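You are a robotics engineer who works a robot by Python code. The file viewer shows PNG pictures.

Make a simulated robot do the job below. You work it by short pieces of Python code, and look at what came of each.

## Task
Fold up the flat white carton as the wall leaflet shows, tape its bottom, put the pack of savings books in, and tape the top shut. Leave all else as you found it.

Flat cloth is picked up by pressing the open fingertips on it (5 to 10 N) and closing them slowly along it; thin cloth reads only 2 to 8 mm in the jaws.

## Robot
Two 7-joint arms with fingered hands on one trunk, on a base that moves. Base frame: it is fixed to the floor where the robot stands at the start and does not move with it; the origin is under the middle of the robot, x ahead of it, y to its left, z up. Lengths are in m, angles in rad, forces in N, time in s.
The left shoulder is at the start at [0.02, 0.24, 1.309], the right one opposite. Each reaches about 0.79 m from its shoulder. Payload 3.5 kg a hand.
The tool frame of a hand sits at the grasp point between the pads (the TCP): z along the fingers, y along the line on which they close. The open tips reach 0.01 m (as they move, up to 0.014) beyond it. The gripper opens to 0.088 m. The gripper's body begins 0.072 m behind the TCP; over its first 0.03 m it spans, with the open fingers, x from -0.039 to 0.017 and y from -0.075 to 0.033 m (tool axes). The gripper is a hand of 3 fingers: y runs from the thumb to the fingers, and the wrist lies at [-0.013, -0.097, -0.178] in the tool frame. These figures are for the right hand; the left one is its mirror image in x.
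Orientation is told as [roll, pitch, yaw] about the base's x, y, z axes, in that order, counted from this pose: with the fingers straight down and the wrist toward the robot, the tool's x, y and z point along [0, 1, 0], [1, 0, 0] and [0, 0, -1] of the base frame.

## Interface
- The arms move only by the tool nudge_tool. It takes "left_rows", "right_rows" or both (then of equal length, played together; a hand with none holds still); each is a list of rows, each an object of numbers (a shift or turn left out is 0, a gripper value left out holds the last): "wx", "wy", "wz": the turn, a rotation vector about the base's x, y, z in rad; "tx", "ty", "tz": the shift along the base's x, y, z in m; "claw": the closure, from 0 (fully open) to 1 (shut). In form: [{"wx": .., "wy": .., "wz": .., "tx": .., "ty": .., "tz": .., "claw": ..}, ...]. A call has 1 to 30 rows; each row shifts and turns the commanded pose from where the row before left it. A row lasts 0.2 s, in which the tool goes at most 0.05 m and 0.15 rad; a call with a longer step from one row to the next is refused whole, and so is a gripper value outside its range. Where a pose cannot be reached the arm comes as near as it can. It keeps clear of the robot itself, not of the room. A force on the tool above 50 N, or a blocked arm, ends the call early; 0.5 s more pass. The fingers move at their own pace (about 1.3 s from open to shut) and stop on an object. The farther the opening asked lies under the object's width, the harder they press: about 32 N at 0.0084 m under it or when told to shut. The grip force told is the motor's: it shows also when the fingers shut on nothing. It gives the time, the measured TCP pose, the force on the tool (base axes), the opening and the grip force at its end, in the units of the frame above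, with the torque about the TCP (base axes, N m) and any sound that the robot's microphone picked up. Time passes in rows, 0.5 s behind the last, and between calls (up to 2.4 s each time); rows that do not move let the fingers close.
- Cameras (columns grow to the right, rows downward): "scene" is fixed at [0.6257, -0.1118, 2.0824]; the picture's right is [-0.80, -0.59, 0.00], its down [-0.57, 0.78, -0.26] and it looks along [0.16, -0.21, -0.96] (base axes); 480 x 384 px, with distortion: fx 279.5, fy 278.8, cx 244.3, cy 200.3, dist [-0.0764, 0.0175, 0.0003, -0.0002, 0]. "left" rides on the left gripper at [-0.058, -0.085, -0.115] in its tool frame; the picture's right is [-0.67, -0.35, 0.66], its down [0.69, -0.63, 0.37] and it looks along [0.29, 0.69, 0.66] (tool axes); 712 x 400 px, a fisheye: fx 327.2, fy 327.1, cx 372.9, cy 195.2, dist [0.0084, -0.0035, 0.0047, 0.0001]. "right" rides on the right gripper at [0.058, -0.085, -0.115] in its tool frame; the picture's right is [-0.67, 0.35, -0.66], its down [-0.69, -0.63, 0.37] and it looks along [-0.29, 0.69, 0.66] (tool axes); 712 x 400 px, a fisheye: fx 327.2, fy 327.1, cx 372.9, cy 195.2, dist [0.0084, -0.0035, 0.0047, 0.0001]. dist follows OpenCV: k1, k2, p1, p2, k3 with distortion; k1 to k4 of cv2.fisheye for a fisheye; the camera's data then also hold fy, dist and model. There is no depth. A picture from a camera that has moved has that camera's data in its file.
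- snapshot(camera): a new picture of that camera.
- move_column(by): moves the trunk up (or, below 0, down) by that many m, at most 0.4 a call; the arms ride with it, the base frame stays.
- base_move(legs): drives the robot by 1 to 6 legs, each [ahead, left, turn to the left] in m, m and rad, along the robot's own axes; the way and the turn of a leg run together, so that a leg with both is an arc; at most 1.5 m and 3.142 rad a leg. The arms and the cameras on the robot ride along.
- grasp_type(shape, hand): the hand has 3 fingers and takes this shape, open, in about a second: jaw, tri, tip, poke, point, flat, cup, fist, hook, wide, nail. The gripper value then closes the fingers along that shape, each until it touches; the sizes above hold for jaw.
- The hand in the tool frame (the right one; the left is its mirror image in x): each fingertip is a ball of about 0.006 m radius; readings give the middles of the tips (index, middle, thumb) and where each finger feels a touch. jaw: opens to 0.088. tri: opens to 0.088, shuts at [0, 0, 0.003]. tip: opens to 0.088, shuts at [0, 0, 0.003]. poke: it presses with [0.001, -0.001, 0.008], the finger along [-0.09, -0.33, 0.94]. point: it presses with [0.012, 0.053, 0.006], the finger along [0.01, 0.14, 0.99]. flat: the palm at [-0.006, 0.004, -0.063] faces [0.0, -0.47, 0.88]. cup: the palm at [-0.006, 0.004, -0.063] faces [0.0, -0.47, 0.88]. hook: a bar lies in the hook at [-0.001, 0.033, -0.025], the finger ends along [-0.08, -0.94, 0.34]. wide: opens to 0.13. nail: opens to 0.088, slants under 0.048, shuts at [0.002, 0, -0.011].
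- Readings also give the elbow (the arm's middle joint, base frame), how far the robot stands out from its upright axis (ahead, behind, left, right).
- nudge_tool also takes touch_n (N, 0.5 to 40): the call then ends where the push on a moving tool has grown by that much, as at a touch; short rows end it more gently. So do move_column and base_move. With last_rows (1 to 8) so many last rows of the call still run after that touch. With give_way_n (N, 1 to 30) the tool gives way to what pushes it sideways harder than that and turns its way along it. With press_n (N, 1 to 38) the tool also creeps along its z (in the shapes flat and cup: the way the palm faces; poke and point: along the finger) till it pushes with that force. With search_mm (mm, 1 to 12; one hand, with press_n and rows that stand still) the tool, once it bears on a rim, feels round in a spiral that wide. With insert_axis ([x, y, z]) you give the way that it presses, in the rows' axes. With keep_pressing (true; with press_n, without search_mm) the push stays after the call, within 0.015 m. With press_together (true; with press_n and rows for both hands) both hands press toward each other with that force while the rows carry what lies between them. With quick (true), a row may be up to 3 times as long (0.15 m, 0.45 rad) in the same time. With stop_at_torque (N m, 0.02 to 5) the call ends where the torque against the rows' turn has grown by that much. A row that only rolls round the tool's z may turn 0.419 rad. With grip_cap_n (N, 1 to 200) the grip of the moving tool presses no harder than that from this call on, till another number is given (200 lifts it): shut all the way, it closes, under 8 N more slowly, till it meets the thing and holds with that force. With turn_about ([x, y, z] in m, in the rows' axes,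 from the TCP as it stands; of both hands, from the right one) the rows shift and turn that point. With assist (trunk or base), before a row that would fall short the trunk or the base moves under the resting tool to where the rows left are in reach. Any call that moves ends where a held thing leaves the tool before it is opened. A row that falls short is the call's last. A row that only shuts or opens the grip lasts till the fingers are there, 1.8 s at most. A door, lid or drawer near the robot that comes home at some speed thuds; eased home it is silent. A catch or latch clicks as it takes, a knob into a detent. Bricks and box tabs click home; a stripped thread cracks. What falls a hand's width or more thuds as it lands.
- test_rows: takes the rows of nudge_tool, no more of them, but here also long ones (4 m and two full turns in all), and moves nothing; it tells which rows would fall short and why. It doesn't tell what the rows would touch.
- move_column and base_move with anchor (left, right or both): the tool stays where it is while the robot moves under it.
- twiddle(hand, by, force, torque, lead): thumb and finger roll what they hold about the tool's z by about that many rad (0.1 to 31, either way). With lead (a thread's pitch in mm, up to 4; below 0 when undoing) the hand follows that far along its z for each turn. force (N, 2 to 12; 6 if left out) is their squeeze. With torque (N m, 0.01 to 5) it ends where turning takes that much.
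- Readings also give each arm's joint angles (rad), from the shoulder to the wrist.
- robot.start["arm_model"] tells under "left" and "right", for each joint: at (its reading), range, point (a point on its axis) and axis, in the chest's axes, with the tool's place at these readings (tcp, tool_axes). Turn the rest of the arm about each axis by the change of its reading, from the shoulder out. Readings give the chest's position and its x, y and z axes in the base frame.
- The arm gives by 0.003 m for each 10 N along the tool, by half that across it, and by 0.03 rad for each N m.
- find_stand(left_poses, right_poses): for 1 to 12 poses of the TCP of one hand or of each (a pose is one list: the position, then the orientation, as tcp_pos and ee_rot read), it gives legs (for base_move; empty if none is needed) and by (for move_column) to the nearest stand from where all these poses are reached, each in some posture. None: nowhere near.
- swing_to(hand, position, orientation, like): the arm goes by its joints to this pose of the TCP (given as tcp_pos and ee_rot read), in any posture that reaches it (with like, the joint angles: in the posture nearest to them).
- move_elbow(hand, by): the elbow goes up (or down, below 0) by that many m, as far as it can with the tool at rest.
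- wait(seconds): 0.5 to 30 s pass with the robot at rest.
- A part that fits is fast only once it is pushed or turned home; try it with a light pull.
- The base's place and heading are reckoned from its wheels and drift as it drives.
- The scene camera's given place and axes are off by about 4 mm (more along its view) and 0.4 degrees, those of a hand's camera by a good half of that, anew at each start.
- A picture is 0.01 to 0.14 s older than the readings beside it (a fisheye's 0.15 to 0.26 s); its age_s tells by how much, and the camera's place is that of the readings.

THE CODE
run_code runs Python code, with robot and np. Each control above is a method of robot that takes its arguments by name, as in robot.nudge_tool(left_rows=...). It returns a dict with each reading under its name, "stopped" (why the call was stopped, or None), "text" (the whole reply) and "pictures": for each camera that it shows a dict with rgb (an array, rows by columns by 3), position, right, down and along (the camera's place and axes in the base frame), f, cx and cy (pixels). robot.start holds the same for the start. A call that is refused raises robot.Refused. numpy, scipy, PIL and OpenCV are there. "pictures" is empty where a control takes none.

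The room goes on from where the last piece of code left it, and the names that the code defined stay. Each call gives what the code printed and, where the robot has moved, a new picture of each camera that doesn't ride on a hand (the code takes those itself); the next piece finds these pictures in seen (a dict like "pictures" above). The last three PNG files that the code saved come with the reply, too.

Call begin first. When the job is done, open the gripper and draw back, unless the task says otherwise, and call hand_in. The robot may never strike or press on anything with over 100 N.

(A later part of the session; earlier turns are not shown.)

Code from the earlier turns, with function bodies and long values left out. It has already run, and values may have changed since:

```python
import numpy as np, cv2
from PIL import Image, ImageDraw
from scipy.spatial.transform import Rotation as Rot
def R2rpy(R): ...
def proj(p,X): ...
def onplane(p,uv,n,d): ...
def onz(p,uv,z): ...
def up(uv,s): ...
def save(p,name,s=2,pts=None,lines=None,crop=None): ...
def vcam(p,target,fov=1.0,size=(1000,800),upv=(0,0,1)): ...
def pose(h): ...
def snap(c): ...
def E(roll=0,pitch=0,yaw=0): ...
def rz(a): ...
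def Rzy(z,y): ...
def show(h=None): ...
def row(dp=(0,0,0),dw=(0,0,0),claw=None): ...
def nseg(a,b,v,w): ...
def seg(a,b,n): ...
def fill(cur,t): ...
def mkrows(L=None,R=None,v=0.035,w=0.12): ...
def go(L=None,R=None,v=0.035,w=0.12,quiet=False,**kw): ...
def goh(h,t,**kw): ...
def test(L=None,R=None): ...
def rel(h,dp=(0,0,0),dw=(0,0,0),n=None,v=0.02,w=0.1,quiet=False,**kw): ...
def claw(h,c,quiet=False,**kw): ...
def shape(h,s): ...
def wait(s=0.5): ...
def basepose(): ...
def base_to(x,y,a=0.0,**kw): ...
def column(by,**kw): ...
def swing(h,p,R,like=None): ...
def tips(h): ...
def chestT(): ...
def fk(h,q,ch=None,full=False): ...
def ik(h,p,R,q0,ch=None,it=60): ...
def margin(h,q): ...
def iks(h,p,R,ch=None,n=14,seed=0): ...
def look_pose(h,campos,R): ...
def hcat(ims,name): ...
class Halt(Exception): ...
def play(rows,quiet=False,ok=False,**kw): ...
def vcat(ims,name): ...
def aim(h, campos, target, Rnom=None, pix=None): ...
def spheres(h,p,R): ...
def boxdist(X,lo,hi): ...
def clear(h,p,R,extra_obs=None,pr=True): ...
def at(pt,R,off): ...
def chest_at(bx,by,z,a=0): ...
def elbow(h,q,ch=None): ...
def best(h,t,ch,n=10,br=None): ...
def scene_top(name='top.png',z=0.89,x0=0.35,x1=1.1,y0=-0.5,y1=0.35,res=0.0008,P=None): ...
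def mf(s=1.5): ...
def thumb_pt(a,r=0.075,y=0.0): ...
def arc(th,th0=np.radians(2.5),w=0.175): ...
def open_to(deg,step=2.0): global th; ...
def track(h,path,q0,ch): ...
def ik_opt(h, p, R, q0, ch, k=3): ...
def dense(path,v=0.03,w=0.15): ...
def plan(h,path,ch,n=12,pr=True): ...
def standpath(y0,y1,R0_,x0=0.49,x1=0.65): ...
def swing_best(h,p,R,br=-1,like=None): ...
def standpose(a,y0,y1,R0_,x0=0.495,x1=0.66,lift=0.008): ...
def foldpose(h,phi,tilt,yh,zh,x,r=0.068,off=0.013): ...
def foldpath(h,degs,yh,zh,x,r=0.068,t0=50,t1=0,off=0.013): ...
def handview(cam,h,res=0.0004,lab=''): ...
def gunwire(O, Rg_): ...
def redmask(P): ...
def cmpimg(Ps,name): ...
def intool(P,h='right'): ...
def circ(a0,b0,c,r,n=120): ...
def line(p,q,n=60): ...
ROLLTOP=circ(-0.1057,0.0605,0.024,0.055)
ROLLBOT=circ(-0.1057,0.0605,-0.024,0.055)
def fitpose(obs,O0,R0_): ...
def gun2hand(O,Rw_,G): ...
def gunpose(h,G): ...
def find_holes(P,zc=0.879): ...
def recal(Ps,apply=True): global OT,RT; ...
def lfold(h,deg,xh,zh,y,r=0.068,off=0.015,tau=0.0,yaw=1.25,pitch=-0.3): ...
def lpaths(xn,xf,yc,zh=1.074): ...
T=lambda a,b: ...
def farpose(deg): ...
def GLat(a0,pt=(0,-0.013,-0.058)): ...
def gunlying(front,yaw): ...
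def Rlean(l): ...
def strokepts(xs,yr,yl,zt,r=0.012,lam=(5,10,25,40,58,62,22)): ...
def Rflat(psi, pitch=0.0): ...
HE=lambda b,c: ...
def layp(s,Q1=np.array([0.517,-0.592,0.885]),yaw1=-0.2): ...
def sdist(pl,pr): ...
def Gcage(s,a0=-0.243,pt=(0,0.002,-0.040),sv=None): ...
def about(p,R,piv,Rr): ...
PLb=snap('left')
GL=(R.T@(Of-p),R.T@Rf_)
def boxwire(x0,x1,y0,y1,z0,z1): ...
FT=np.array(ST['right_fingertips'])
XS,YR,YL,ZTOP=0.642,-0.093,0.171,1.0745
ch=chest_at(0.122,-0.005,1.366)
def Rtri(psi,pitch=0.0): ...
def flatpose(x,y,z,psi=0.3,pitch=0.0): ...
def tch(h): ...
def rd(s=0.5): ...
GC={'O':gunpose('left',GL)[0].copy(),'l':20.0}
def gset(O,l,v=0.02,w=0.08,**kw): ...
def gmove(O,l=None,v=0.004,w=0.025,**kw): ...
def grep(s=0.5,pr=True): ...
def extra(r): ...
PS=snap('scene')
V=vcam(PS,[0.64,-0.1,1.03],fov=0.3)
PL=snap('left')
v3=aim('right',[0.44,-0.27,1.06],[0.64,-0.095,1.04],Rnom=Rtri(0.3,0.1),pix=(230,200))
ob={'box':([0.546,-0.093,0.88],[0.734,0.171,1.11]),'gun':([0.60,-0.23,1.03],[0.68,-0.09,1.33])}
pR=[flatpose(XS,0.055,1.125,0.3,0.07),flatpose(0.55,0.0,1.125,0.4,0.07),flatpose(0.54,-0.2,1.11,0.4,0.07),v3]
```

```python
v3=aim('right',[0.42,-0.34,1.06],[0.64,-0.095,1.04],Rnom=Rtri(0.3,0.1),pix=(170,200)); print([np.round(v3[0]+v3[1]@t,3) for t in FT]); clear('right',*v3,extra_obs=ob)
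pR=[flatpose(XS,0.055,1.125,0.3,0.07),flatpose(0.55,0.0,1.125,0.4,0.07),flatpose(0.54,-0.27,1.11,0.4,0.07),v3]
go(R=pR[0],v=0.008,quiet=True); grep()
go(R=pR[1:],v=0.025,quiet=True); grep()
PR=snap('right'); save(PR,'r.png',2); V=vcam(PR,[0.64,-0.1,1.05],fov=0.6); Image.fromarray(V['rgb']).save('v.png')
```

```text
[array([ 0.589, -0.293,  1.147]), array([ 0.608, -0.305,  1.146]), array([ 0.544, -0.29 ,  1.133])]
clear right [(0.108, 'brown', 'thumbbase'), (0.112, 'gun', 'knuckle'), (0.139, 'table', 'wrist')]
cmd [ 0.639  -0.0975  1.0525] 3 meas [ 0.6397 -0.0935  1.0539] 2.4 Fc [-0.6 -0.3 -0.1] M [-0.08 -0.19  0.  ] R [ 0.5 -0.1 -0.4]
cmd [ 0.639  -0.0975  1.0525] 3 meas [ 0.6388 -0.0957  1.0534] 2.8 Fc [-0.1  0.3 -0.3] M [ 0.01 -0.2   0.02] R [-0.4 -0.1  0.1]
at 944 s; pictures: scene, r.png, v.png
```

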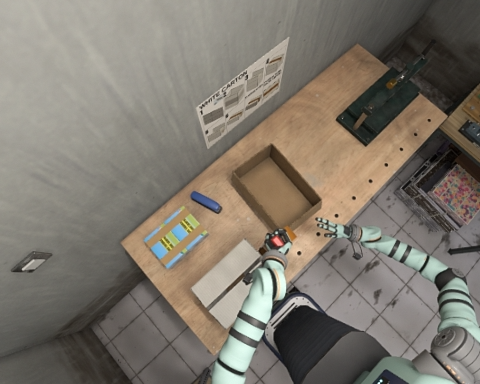

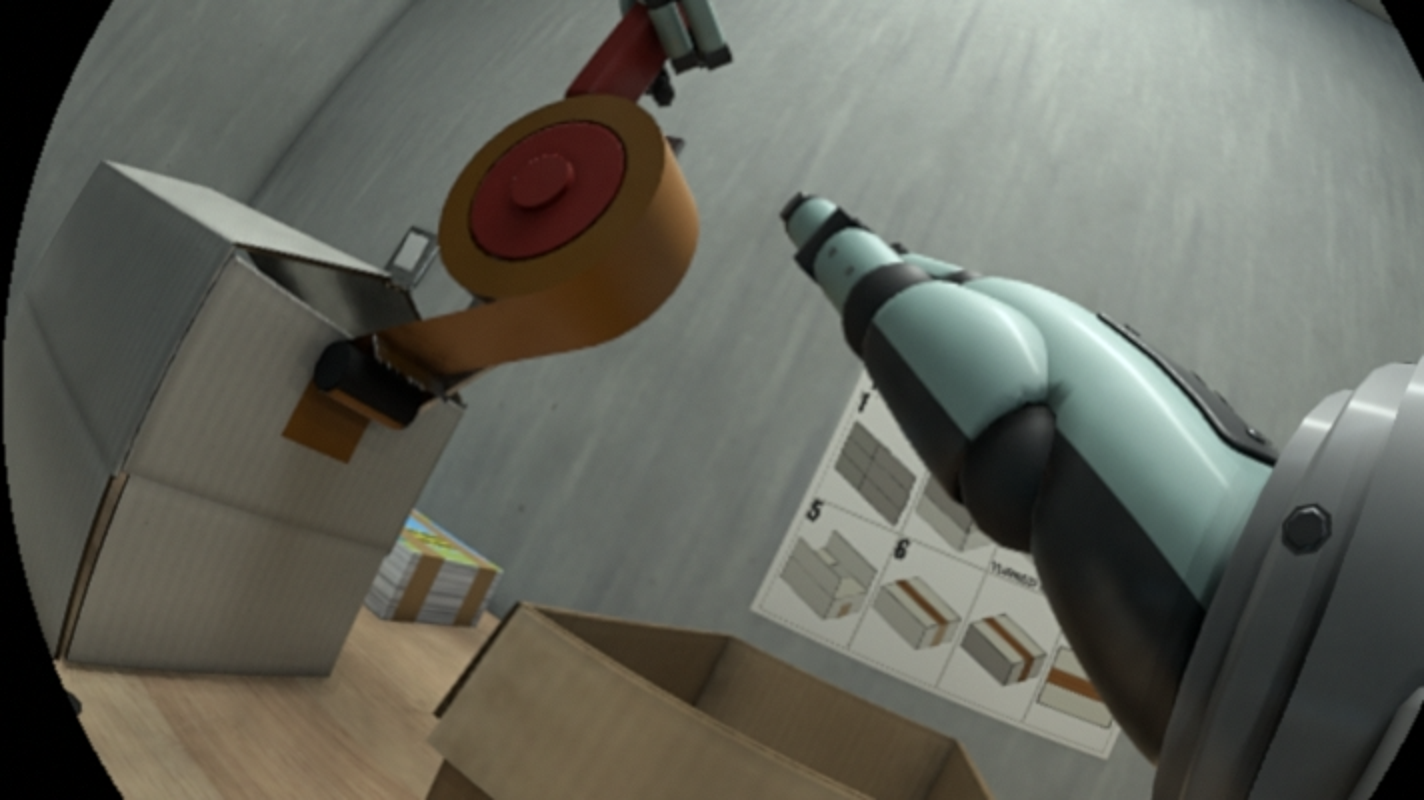

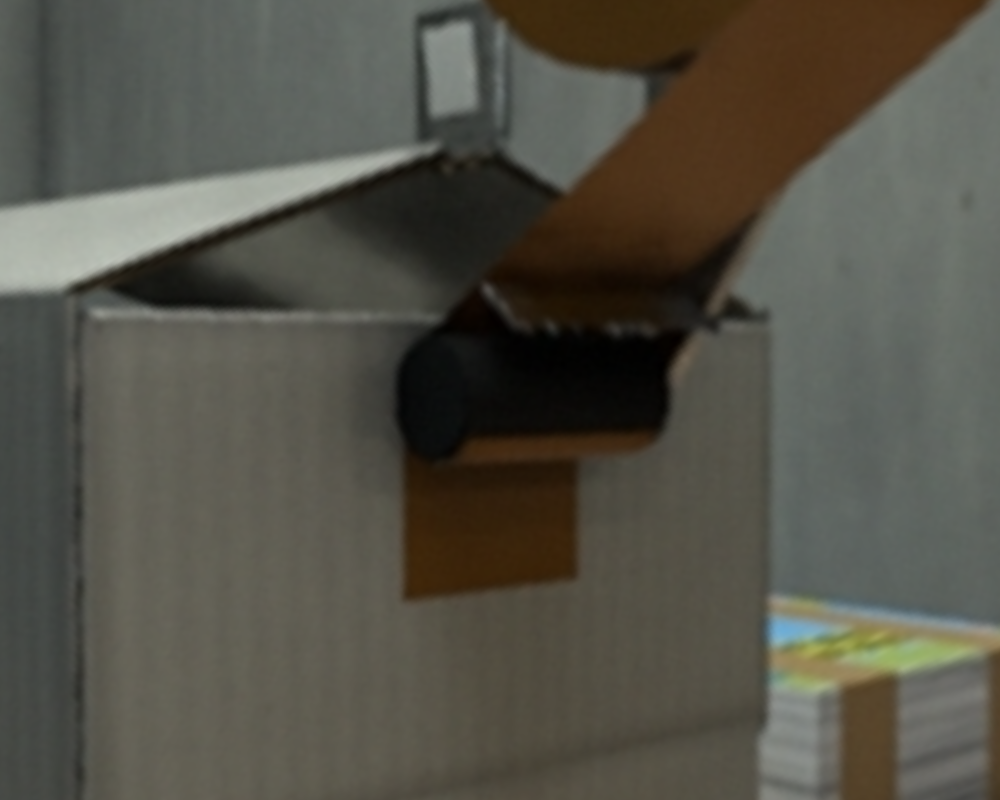

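```python
for yw in(-0.091,):
    for nm,uv in(('tape bl',(404,600)),('tape br',(578,578)),('tape tl',(404,455)),('tape tr',(578,462)),('wall tl',(78,312)),('wall tr',(768,314)),('wall br',(764,725))):
        print(nm,np.round(onplane(V,np.array(uv,float),[0,1,0],yw),4))
obs=[(V,[0,0,0.027],np.array([436,396.])),(V,[-0.0116,0.0234,0.026],np.array([522,330.])),(V,[-0.0116,0.0234,-0.026],np.array([718,328.]))]
obs+=[(PR,ROLLTOP,up(u,2)) for u in[(439,235),(470,165),(530,115),(600,95),(655,120),(665,170),(620,245),(540,293),(470,292)]]
obs+=[(PR,ROLLBOT,up(u,2)) for u in[(698,230),(680,285),(630,332)]]
O0,R0=gunpose('left',GL)
obs+=[(PR,np.array([-0.25,0.0335,0.0]),proj(PR,O0+R0@[-0.25,0.0335,0])[0])]
PL=snap('left')
obs+=[(PL,np.array([-0.25,0.0335,0.0]),proj(PL,O0+R0@[-0.25,0.0335,0])[0])]
Of,Rf_=fitpose(obs,O0,R0); print(np.round(O0,4),np.round(Of,4),np.round(Rf_.T,3), np.degrees(Rot.from_matrix(R0.T@Rf_).as_rotvec()))
save(PR,'r.png',2,lines=gunwire(Of,Rf_)); save(PL,'l.png',2,lines=gunwire(Of,Rf_))
```

```text
tape bl [ 0.6224 -0.091   1.0104]
tape br [ 0.6712 -0.091   1.0101]
tape tl [ 0.6225 -0.091   1.0393]
tape tr [ 0.6712 -0.091   1.0355]
wall tl [ 0.5521 -0.091   1.0666]
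wall tr [ 0.7369 -0.091   1.0687]
wall br [ 0.7362 -0.091   0.9673]
res [ 1.7  0.3  0.1 -0.6  0.8 -1.4 -0.7 -2.4 -2.7 -1.4 -0.2  0.5 -0.6 -1.3 -0.7 -0.3  0.8  0.8  3.   1.4  1.  -0.4]
[ 0.6388 -0.0957  1.0534] [ 0.6477 -0.1068  1.0518] [[ 0.025 -0.073 -0.997]
 [-0.058 -0.996  0.072]
 [-0.998  0.056 -0.03 ]] [3.1248 1.5683 1.397 ]
at 944 s; pictures: r.png, l.png
```

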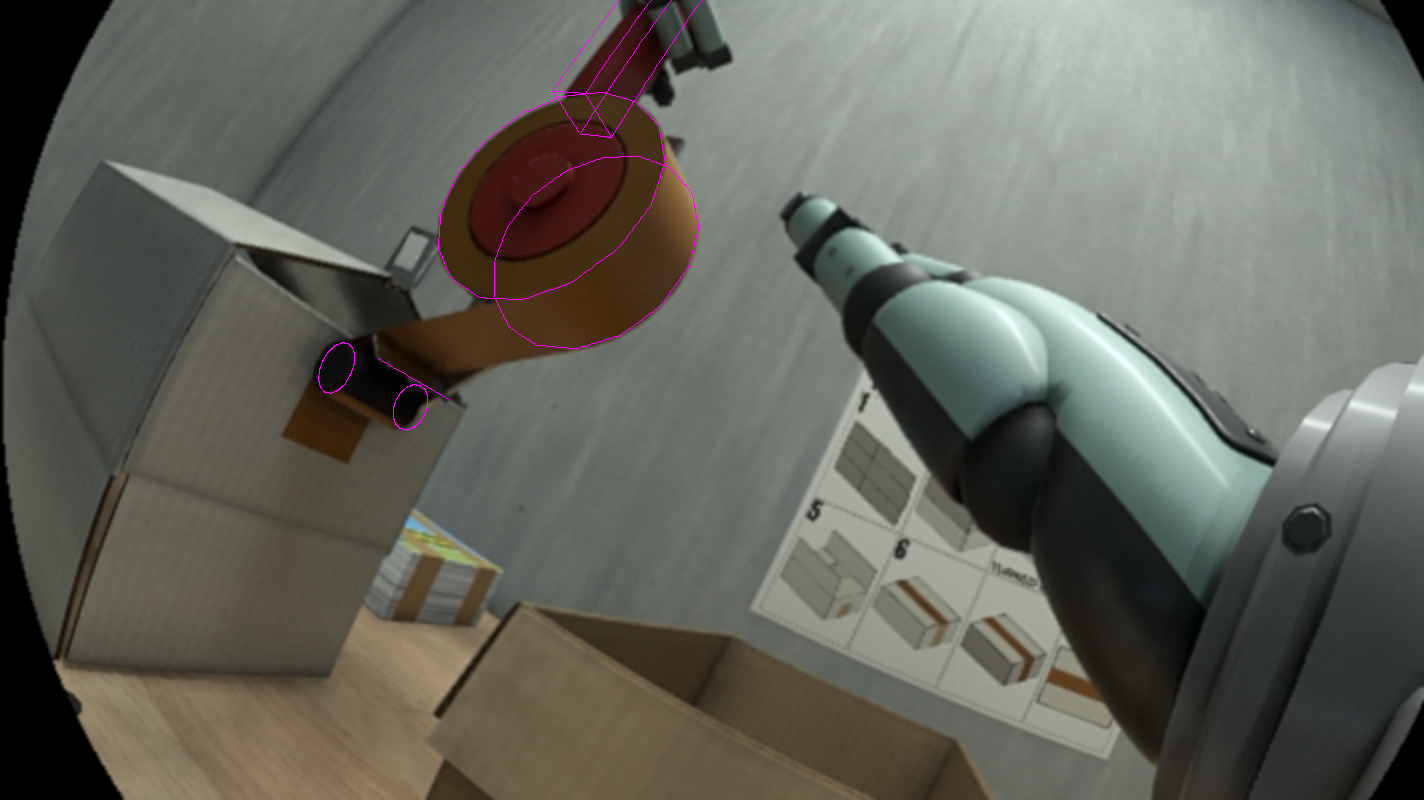

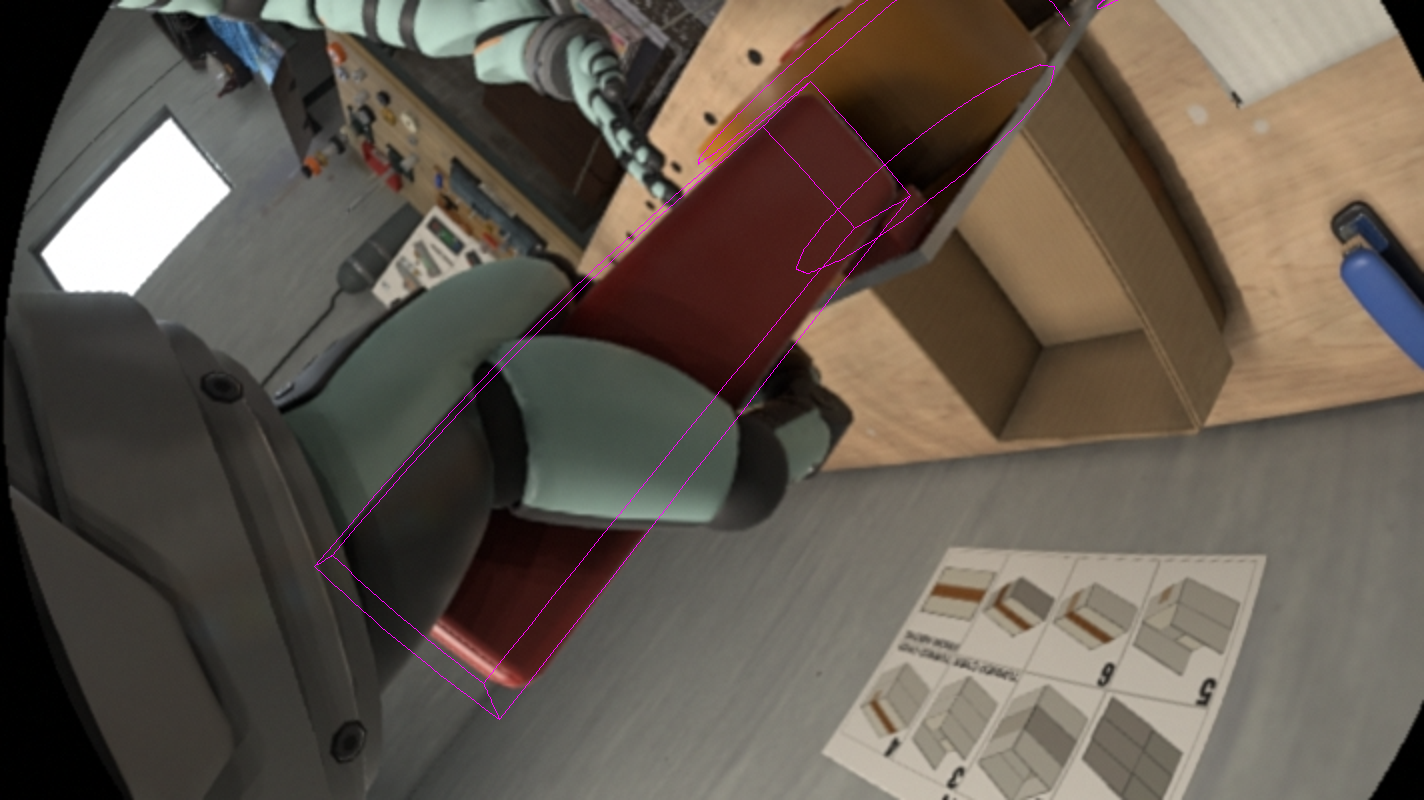

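```python
p,R=pose('left'); GL=(R.T@(Of-p),R.T@Rf_); PLref=PL
gset([0.6455,-0.1068,1.0518],4,v=0.003,w=0.02); grep()
XS=0.644
go(R=[flatpose(0.54,-0.27,1.11,0.4,0.07),flatpose(0.55,0.0,1.125,0.4,0.07),flatpose(XS,0.055,1.125,0.3,0.07)],v=0.025,quiet=True)
def pressdown(h,F,mk,z0,z1):
    go(**{('R' if h=='right' else 'L'):mk(z0)},v=0.005,quiet=True)
    for k in range(12):
        f=rd(0.5)[0 if h=='left' else 1]
        if f[2]>F or k*0.002>z0-z1: break
        rel(h,(0,0,-0.002),quiet=True)
    print('press',k,f,np.round(tips(h)[:,2],4),tch(h)); return f
pressdown('right',9.5,lambda z:flatpose(XS,0.055,z,0.3,0.07),1.072,1.055); grep()
PR=snap('right'); save(PR,'r.png',2,lines=boxwire(0.551,0.737,-0.092,0.172,0.969,1.073)+[(np.array([XS,YR,1.073]),np.array([XS,YL,1.073]))])
```

```text
cmd [ 0.6455 -0.1068  1.0518] 4 meas [ 0.6461 -0.1077  1.0504] 4.2 Fc [-0.1 -0.1 -0.1] M [ 0.01 -0.19 -0.01] R [ 0.1  0.3 -0.1]
   >> right hand out of reach, approached as far as the arm can: row 9 (row 9: joint 6 at its end (1 is at the shoulder); short by 0.004 m and 0.105 rad) | right joints allow a turn about the tool's z of: [0.0, 0.0]
left p [ 0.6951 -0.1508  1.283 ] rpy [ 1.113  0.532 -2.193] F [-0.9  0.6 -4.1] M [ 0.02 -0.2  -0.02] w 0.0 g 0.0 fist q [ 1.68  0.45 -1.4   1.32 -1.77  0.69  1.41]
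right p [ 0.5381 -0.3079  1.0691] rpy [-0.493 -1.414  1.931] F [ 0.5  0.1 -0.4] M [ 0.01  0.01 -0.02] w 0.0 g 0.0 flat q [ 0.62  0.65 -0.87  0.37 -1.19  2.82 -0.3 ]
Traceback (most recent call last):
  File "code153", line 4, in <module>
    go(R=[flatpose(0.54,-0.27,1.11,0.4,0.07),flatpose(0.55,0.0,1.125,0.4,0.07),flatpose(XS,0.055,1.125,0.3,0.07)],v=0.025,quiet=True)
    ~~^^^^^^^^^^^^^^^^^^^^^^^^^^^^^^^^^^^^^^^^^^^^^^^^^^^^^^^^^^^^^^^^^^^^^^^^^^^^^^^^^^^^^^^^^^^^^^^^^^^^^^^^^^^^^^^^^^^^^^^^^^^^^^^
  File "code16", line 11, in play
    show(); raise Halt(str(r['stopped']))
            ^^^^^^^^^^^^^^^^^^^^^^^^^^^^^
Halt: None
at 948 s; pictures: scene
```

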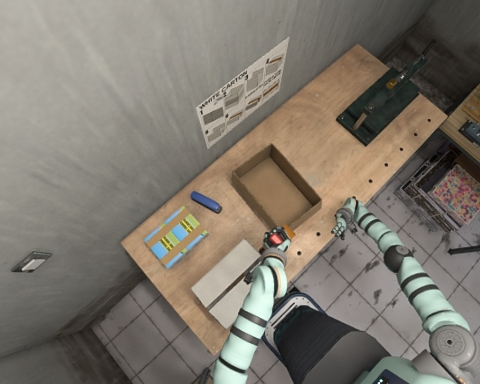

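```python
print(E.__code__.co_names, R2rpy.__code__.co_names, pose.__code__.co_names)
R0w=R0.copy(); R0=np.array([[0,1,0],[1,0,0],[0,0,-1.]]).T
Mfix=R0.T@R0w; GL=(Mfix@GL[0],Mfix@GL[1])
print(np.round(GL[0],3),np.round(GL[1].T,3)); print(gunpose('left',GL))
show(); print(np.round(tips('right'),3)); clear('right',*pose('right'),extra_obs=ob)
used=set()
for n_,f_ in list(globals().items()):
    if callable(f_) and hasattr(f_,'__code__') and f_.__code__.co_filename.startswith('code'): used|={x for x in f_.__code__.co_names if x in globals() and not callable(globals()[x])}
print(sorted(used))
PR=snap('right'); save(PR,'r.png',2); PL=snap('left'); save(PL,'l.png',2)
```

```text
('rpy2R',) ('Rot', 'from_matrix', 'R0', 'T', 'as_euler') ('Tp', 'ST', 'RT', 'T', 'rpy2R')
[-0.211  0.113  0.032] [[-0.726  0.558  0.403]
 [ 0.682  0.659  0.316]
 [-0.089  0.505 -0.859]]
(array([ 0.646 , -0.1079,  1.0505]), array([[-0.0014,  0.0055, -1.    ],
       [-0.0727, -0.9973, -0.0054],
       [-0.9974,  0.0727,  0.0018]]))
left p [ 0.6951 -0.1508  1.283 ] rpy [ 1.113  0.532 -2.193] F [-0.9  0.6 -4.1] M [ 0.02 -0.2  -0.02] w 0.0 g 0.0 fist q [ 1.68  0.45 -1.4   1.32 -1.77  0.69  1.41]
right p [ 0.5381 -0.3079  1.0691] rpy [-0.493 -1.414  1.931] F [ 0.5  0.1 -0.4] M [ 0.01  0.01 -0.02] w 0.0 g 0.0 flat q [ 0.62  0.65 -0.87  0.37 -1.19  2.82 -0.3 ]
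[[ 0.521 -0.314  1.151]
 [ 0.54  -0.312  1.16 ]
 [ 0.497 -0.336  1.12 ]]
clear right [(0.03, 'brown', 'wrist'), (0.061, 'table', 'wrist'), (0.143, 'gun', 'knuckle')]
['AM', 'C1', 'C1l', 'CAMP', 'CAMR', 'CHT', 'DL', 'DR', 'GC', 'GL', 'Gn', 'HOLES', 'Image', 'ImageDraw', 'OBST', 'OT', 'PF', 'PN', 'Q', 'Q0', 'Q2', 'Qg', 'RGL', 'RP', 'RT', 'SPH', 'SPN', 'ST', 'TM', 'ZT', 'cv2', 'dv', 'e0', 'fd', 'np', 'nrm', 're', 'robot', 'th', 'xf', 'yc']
at 948 s; pictures: r.png, l.png
```

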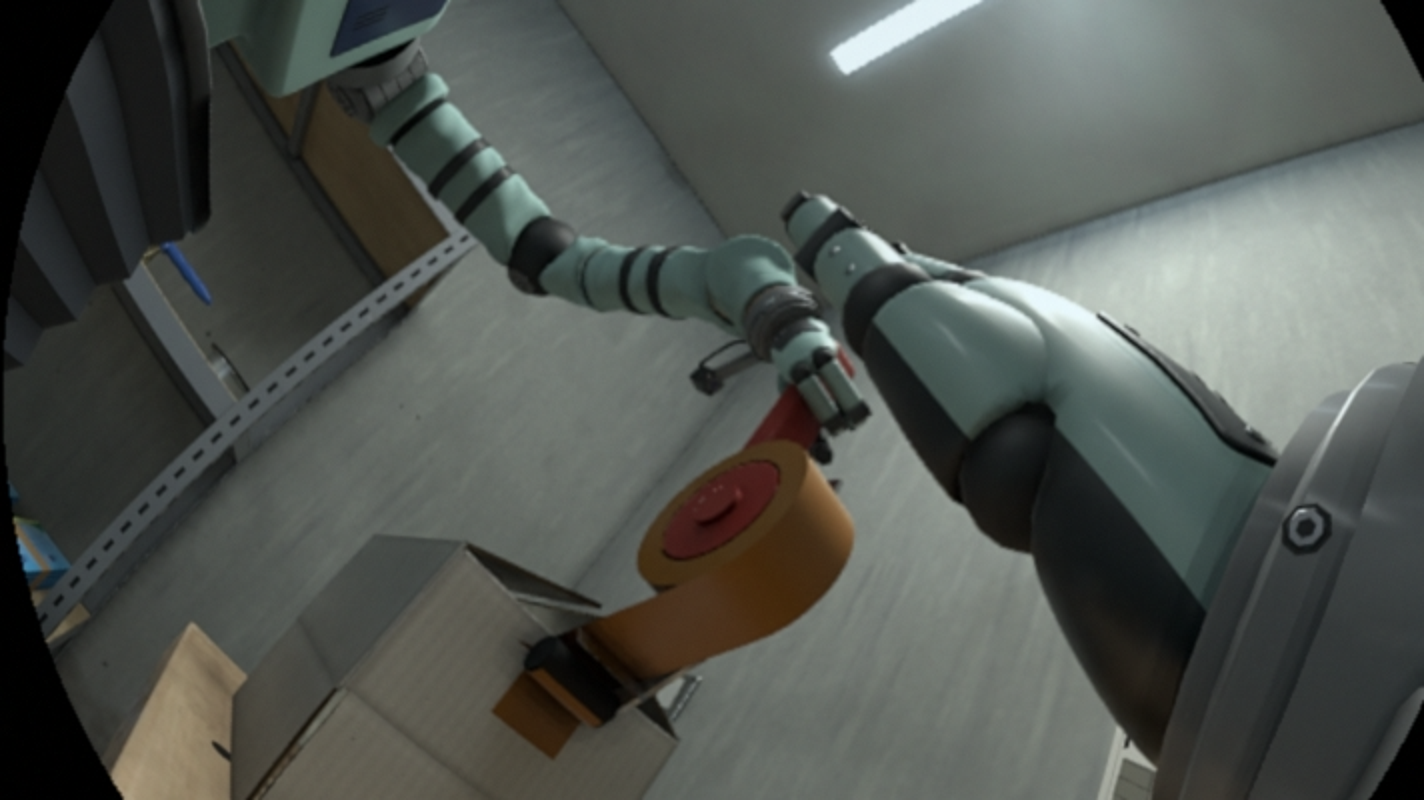

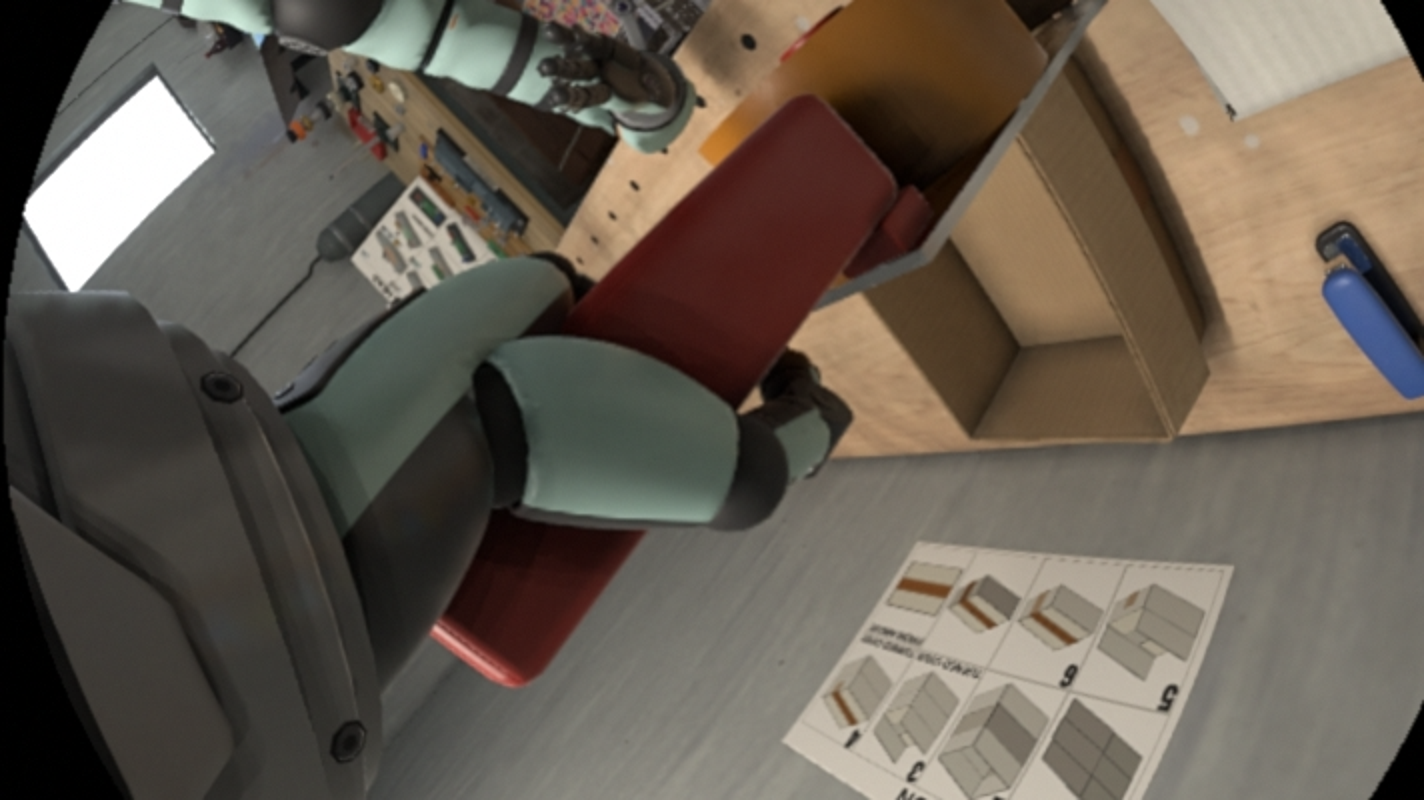

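```python
import types
used=set()
for n_,f_ in list(globals().items()):
    if isinstance(f_,types.FunctionType) and f_.__globals__ is globals():
        st=[f_.__code__]
        while st:
            c_=st.pop(); used|={x for x in c_.co_names if x in globals() and not callable(globals()[x])}; st+=[k for k in c_.co_consts if isinstance(k,types.CodeType)]
print(sorted(used))
_KEEP={k:np.array(globals()[k]).copy() for k in('R0','PF','PN','TM','fd','nrm','HOLES','CHT','RGL','RP','dv')}
_FUN={k:v for k,v in globals().items() if isinstance(v,types.FunctionType) and k in('E','rx','ry','rz','at','row','pose','top','up','tri','fk','ik','rel','go','ray','proj','test','aim','clear','plan','show','shape','wait','force','tips','snap','save')}
_play=play
def play(rows,**kw):
    for k,v in _KEEP.items(): assert np.shape(globals()[k])==v.shape and np.allclose(globals()[k],v),k
    for k,v in _FUN.items(): assert globals()[k] is v,k
    return _play(rows,**kw)
test(R=[v3])
go(R=v3,v=0.02,w=0.08)
```

```text
['AM', 'C1', 'C1l', 'CAMP', 'CAMR', 'CHT', 'DL', 'DR', 'GC', 'GL', 'Gn', 'HOLES', 'Image', 'ImageDraw', 'OBST', 'OT', 'PF', 'PN', 'Q', 'Q0', 'Q2', 'Qg', 'R0', 'RGL', 'RP', 'RT', 'RTs', 'SPH', 'SPN', 'ST', 'TM', 'ZT', 'c_', 'cv2', 'dv', 'e0', 'fd', 'np', 'nrm', 're', 'robot', 'th', 'xf', 'yc']
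TEST 3 every row is in reach
right fingertips at the last pose, as now bent (base frame): [[0.517, -0.422, 1.153], [0.532, -0.437, 1.154], [0.475, -0.411, 1.138]]
Traceback (most recent call last):
  File "code155", line 17, in <module>
    go(R=v3,v=0.02,w=0.08)
    ~~^^^^^^^^^^^^^^^^^^^^
TypeError: play() takes 1 positional argument but 2 were given
at 948 s; pictures: scene
```

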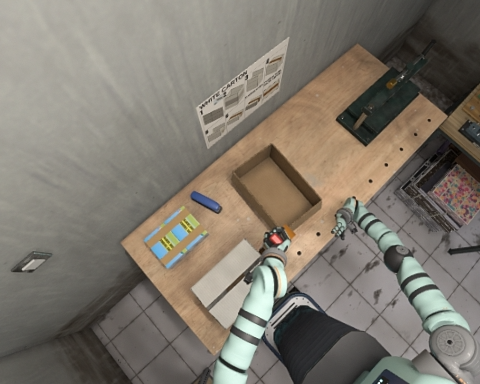

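```python
def play(rows,*a,**kw):
    for k,v in _KEEP.items(): assert np.shape(globals()[k])==v.shape and np.allclose(globals()[k],v),k
    for k,v in _FUN.items(): assert globals()[k] is v,k
    return _play(rows,*a,**kw)
go(R=v3,v=0.02,w=0.08)
pR=[flatpose(0.54,-0.27,1.11,0.4,0.07),flatpose(0.55,0.0,1.125,0.4,0.07),flatpose(XS,0.055,1.125,0.3,0.07)]
test(R=pR)
```

```text
>> right joints allow a turn about the tool's z of: [2.618, -4.014]
right p [ 0.5691 -0.3002  1.0712] rpy [ 0.48  -1.057  0.251] F [ 0.2  0.7 -0.1] M [ 0.01 -0.01  0.  ] w 0.0 g 0.1 flat q [-0.06  0.79 -0.26  1.58 -0.3   0.71  0.91]
TEST 7 every row is in reach
right fingertips at the last pose, as now bent (base frame): [[0.676, -0.107, 1.135], [0.686, -0.125, 1.136], [0.636, -0.085, 1.137]]
at 951 s; pictures: scene
```

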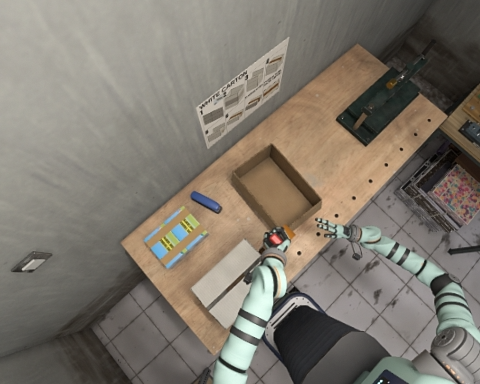

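```python
go(R=pR,v=0.025,quiet=True); grep()
def pressdown(h,F,mk,z0,z1):
    go(**{('R' if h=='right' else 'L'):mk(z0)},v=0.005,quiet=True)
    for k in range(15):
        f=rd(0.5)[0 if h=='left' else 1]
        if f[2]>F or k*0.002>z0-z1: break
        rel(h,(0,0,-0.002),quiet=True)
    print('press',k,f,np.round(tips(h)[:,2],4),tch(h)); return f
pressdown('right',9.5,lambda z:flatpose(XS,0.055,z,0.3,0.07),1.072,1.052); grep()
PR=snap('right'); save(PR,'r.png',2,lines=boxwire(0.551,0.737,-0.092,0.172,0.969,1.073)+[(np.array([XS,YR,1.073]),np.array([XS,YL,1.073]))])
```

```text
cmd [ 0.6455 -0.1068  1.0518] 4 meas [ 0.6468 -0.1074  1.0512] 4.2 Fc [ 0.   0.1 -0.2] M [-0.03 -0.16  0.05] R [ 0.1 -0.1 -0.4]
press 6 [-0.   2.2 12.7] [1.0779 1.0774 1.0795] [[0.0103, 0.0789, -0.0186], [-0.0089, 0.0873, -0.0117], [0.0217, 0.0034, -0.056]]
cmd [ 0.6455 -0.1068  1.0518] 4 meas [ 0.6462 -0.1061  1.0527] 4.0 Fc [ 0.  -0.7  0.2] M [-0.15 -0.17  0.06] R [ 0.1  1.9 12.3]
at 969 s; pictures: scene, r.png
```

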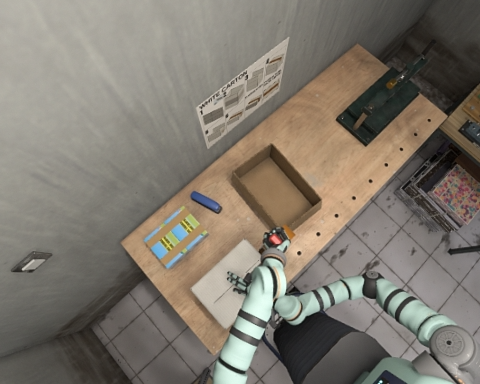

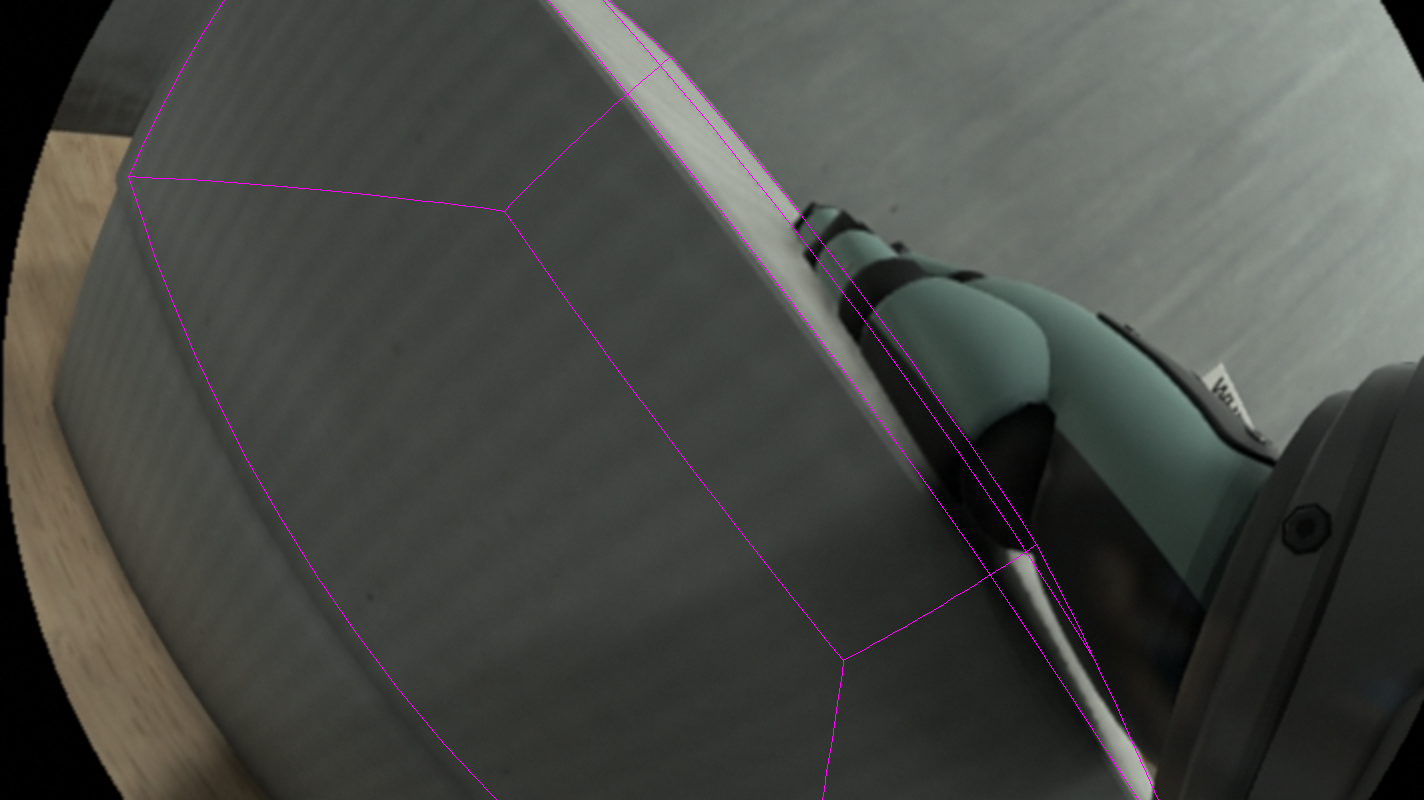

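```python
gmove([0.6455,-0.098,1.0518],v=0.003); grep()
gmove([0.6455,-0.098,1.068],6,v=0.003); grep()
for z,y,l in((1.073,-0.098,7),(1.076,-0.097,8),(1.079,-0.096,9),(1.081,-0.094,10)):
    gmove([0.6455,y,z],l,v=0.002); Fc,O=grep()
```

```text
cmd [ 0.6455 -0.098   1.0518] 4 meas [ 0.6451 -0.1015  1.0517] 4.8 Fc [ 0.  -2.7  0.2] M [-0.52 -0.17  0.18] R [ 0.4  1.6 12.8]
cmd [ 0.6455 -0.098   1.068 ] 6 meas [ 0.6448 -0.1002  1.0684] 6.6 Fc [ 0.1 -2.5  0.5] M [-0.51 -0.18  0.15] R [ 0.8  1.2 12.7]
cmd [ 0.6455 -0.098   1.073 ] 7 meas [ 0.6456 -0.1002  1.0736] 7.3 Fc [ 0.1 -1.9  0.8] M [-0.33 -0.14  0.07] R [ 0.6  0.1 12.2]
cmd [ 0.6455 -0.097   1.076 ] 8 meas [ 0.6464 -0.0982  1.0746] 8.2 Fc [ 0.3 -1.   1.6] M [-0.16 -0.17  0.03] R [-0.3  0.5 12. ]
cmd [ 0.6455 -0.096   1.079 ] 9 meas [ 0.6438 -0.0959  1.0787] 8.7 Fc [ 0.1 -0.6  0.1] M [-0.05 -0.2   0.04] R [-0.5  0.7 11.9]
cmd [ 0.6455 -0.094   1.081 ] 10 meas [ 0.6441 -0.0925  1.0814] 9.9 Fc [ 0.1 -0.6  1.3] M [-0.12 -0.12  0.  ] R [-0.9  1.3 11.7]
at 979 s; pictures: scene
```

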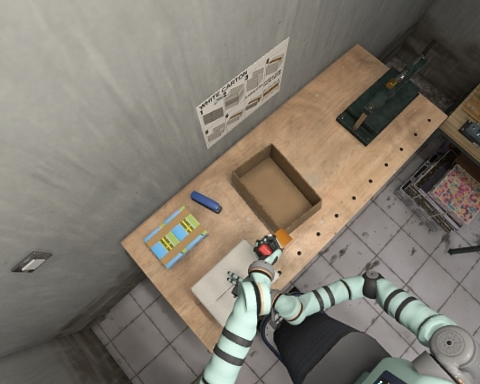

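```python
for y,l in((-0.090,11),(-0.086,12),(-0.082,13)):
    gmove([0.6455,y,GC['O'][2]],l,v=0.002); Fc,O=grep()
    if Fc[2]>7: break
def toprun(y1,l1,N=4.5,step=0.012,x=None,k=0.0004):
    y0=GC['O'][1]; l0=GC['l']; n=int(np.ceil(abs(y1-y0)/step)); Fc,O=grep(pr=False)
    for i in range(1,n+1):
        dz=np.clip(k*(Fc[2]-N),-0.0015,0.002)
        gmove([GC['O'][0] if x is None else x,y0+(y1-y0)*i/n,GC['O'][2]+dz],l0+(l1-l0)*i/n,v=0.004); Fc,O=grep()
        if np.linalg.norm(Fc)>14 or abs(Fc[1])>5: print('abort'); break
```

```text
cmd [ 0.6455 -0.09    1.081 ] 11 meas [ 0.645  -0.0906  1.0814] 11.3 Fc [-0.4 -1.6  2.7] M [-0.23 -0.08  0.06] R [-1.   1.5 11.4]
cmd [ 0.6455 -0.086   1.081 ] 12 meas [ 0.6448 -0.0877  1.0812] 12.3 Fc [ 0.1 -1.5  3.8] M [-0.24 -0.03  0.09] R [ 0.5  1.1 12.4]
cmd [ 0.6455 -0.082   1.081 ] 13 meas [ 0.6432 -0.0838  1.083 ] 13.6 Fc [ 0.2 -2.2  6.7] M [-0.37  0.11  0.04] R [ 0.8  0.9 12.7]
at 983 s; pictures: scene
```

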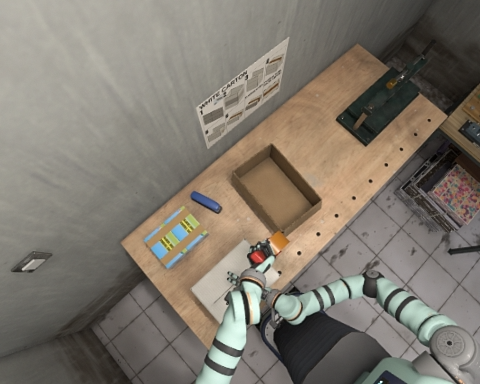

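```python
gmove([0.6455,-0.076,1.082],14,v=0.002); grep()
gmove([0.6455,-0.070,1.0825],15,v=0.002); grep()
toprun(-0.022,20,N=5)
PL=snap('left'); cmpimg([PLref,PL],'c.png')
PS=snap('scene'); V=vcam(PS,[0.64,-0.04,1.07],fov=0.3); Image.fromarray(V['rgb']).save('v.png')
```

```text
cmd [ 0.6455 -0.076   1.082 ] 14 meas [ 0.645  -0.0754  1.0827] 13.8 Fc [-0.6 -0.6  4.7] M [0.01 0.02 0.06] R [-0.6  0.3 12. ]
cmd [ 0.6455 -0.07    1.0825] 15 meas [ 0.6436 -0.0681  1.084 ] 14.5 Fc [-0.1 -0.5  4.5] M [0.01 0.05 0.05] R [ 1.   0.1 13.1]
cmd [ 0.6455 -0.0604  1.0822] 16.0 meas [ 0.6439 -0.0598  1.0829] 16.2 Fc [-0.1 -0.3  6.6] M [-0.15  0.02  0.04] R [ 0.4  0.4 12.4]
cmd [ 0.6455 -0.0508  1.0828] 17.0 meas [ 0.6453 -0.0499  1.0826] 16.8 Fc [-0.6 -0.3  4.4] M [0.06 0.09 0.01] R [ 1.5  0.2 12.7]
cmd [ 0.6455 -0.0412  1.0826] 18.0 meas [ 0.6452 -0.0424  1.0838] 17.9 Fc [0.2 0.  4.4] M [ 0.03 -0.12  0.03] R [ 0.4 -1.3 12.6]
cmd [ 0.6455 -0.0316  1.0823] 19.0 meas [ 0.6452 -0.0332  1.0838] 19.1 Fc [-0.1 -0.7  5. ] M [-0.05  0.1  -0.01] R [-0.1 -0.2 12. ]
cmd [ 0.6455 -0.022   1.0823] 20.0 meas [ 0.6448 -0.0238  1.0819] 20.1 Fc [-0.6 -0.4  5.4] M [-0.12  0.03  0.  ] R [ 0.1 -0.9 12.7]
at 996 s; pictures: scene, c.png, v.png
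```

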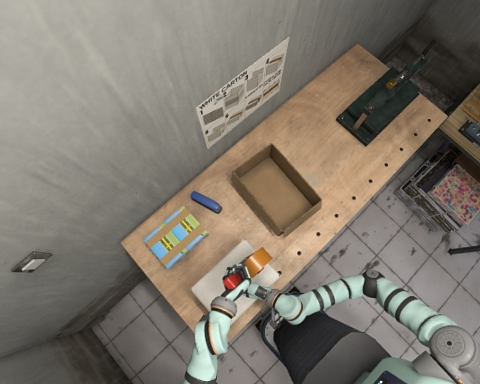

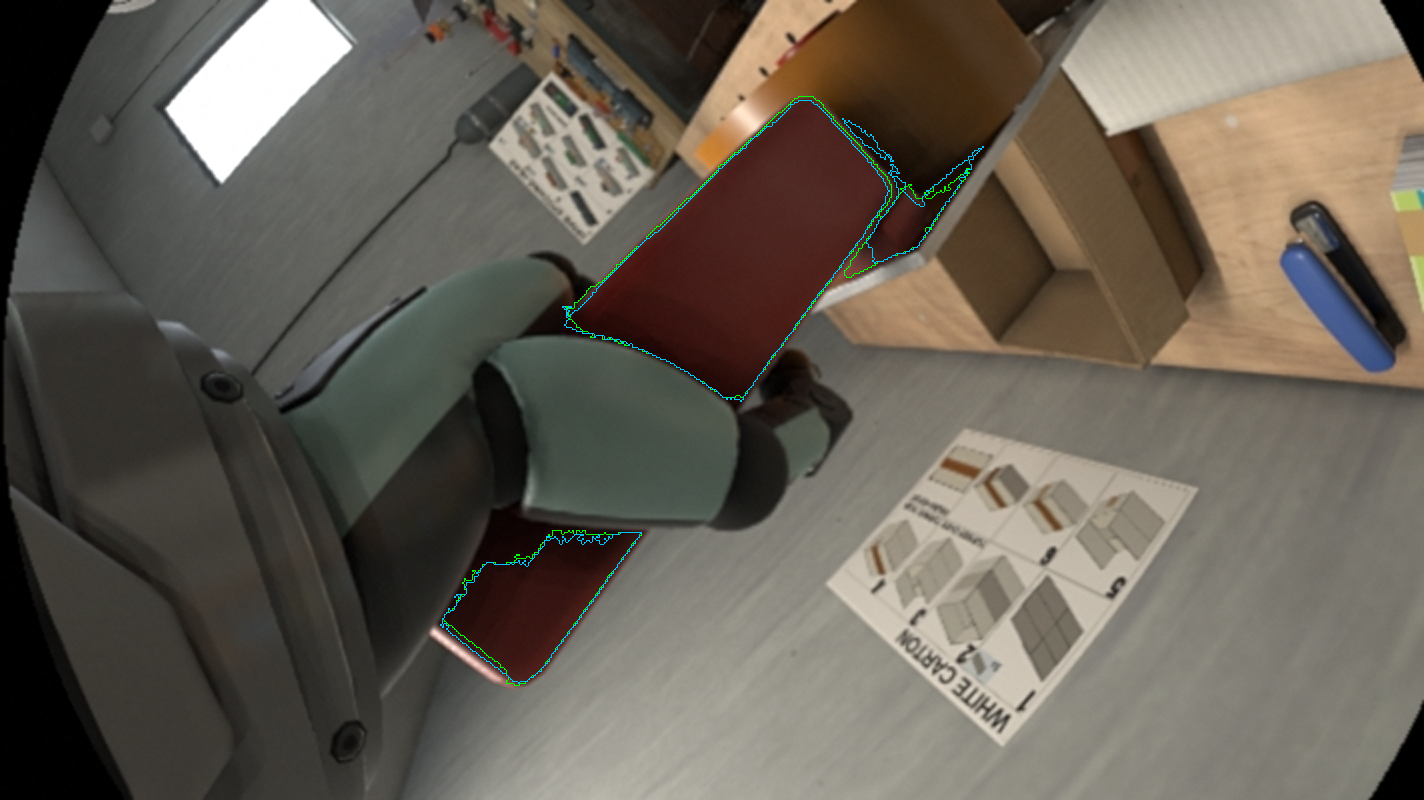

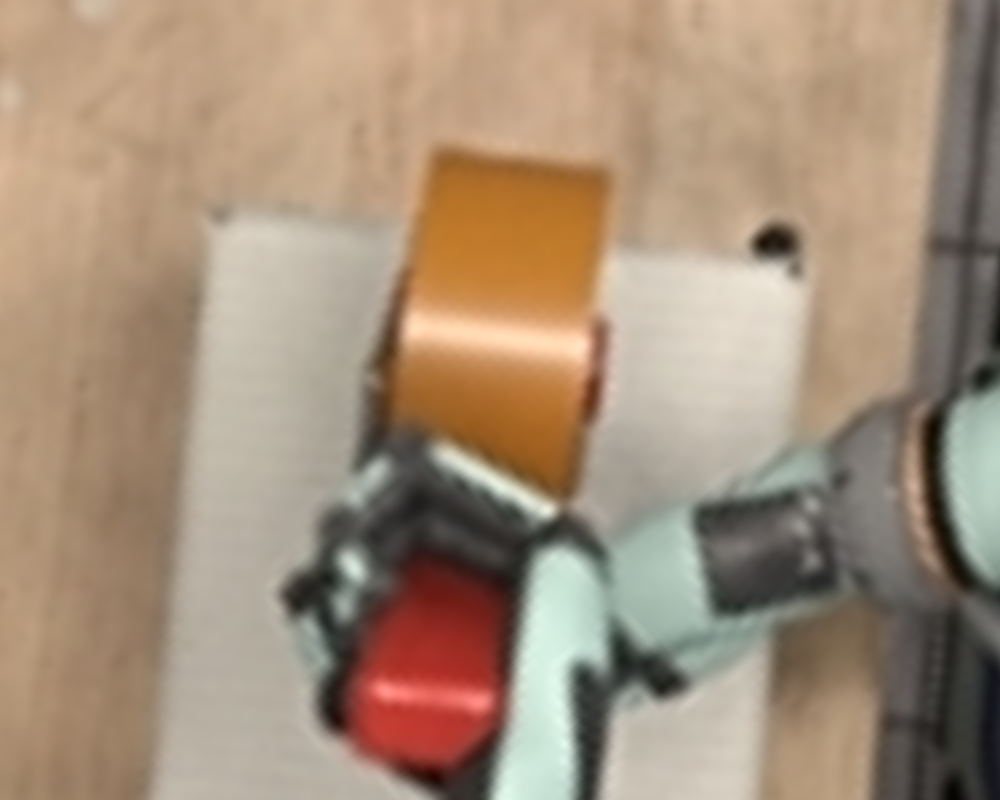

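```python
rel('right',(0,0,0.012),v=0.003,quiet=True); grep()
v4=aim('right',[0.44,-0.25,1.17],[0.645,-0.02,1.075],Rnom=Rtri(0.4,0.4),pix=(200,210)); print([np.round(v4[0]+v4[1]@t,3) for t in FT])
ob={'box':([0.546,-0.093,0.88],[0.734,0.171,1.08]),'gun':([0.60,-0.11,1.08],[0.68,0.06,1.33])}; clear('right',*v4,extra_obs=ob); print(sdist(pose('left'),v4))
pR=[flatpose(XS-0.01,0.06,1.10,0.3,0.07),flatpose(0.55,0.02,1.115,0.4,0.07),flatpose(0.54,-0.2,1.13,0.4,0.2),v4]
test(R=pR)
go(R=pR[0],v=0.008,quiet=True); grep()
go(R=pR[1:],v=0.025,quiet=True); grep()
PR=snap('right'); save(PR,'r.png',2,lines=gunwire(*gunpose('left',GL))); V=vcam(PR,[0.64,-0.04,1.07],fov=0.7); Image.fromarray(V['rgb']).save('v.png')
```

```text
cmd [ 0.6455 -0.022   1.0823] 20.0 meas [ 0.6441 -0.0226  1.0827] 20.2 Fc [-0.1 -0.4  6.4] M [-0.14  0.06 -0.03] R [-0.3 -0.   0.2]
[array([ 0.617, -0.177,  1.211]), array([ 0.637, -0.188,  1.208]), array([ 0.57 , -0.18 ,  1.207])]
clear right [(0.112, 'gun', 'knuckle'), (0.159, 'box', 'thumbbase'), (0.162, 'brown', 'thumbbase')]
(np.float64(0.25), 'knuckle', 'knuckle')
TEST 6 every row is in reach
right fingertips at the last pose, as now bent (base frame): [[0.572, -0.318, 1.213], [0.589, -0.331, 1.215], [0.527, -0.31, 1.211]]
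cmd [ 0.6455 -0.022   1.0823] 20.0 meas [ 0.6445 -0.0229  1.0827] 20.2 Fc [0.2 0.3 6.9] M [-0.09  0.06  0.  ] R [0.2 0.1 0.1]
cmd [ 0.6455 -0.022   1.0823] 20.0 meas [ 0.6448 -0.0238  1.0829] 20.0 Fc [0.2 0.2 7.1] M [-0.05  0.1  -0.04] R [ 0.1 -0.1  0.3]
at 1005 s; pictures: scene, r.png, v.png
```

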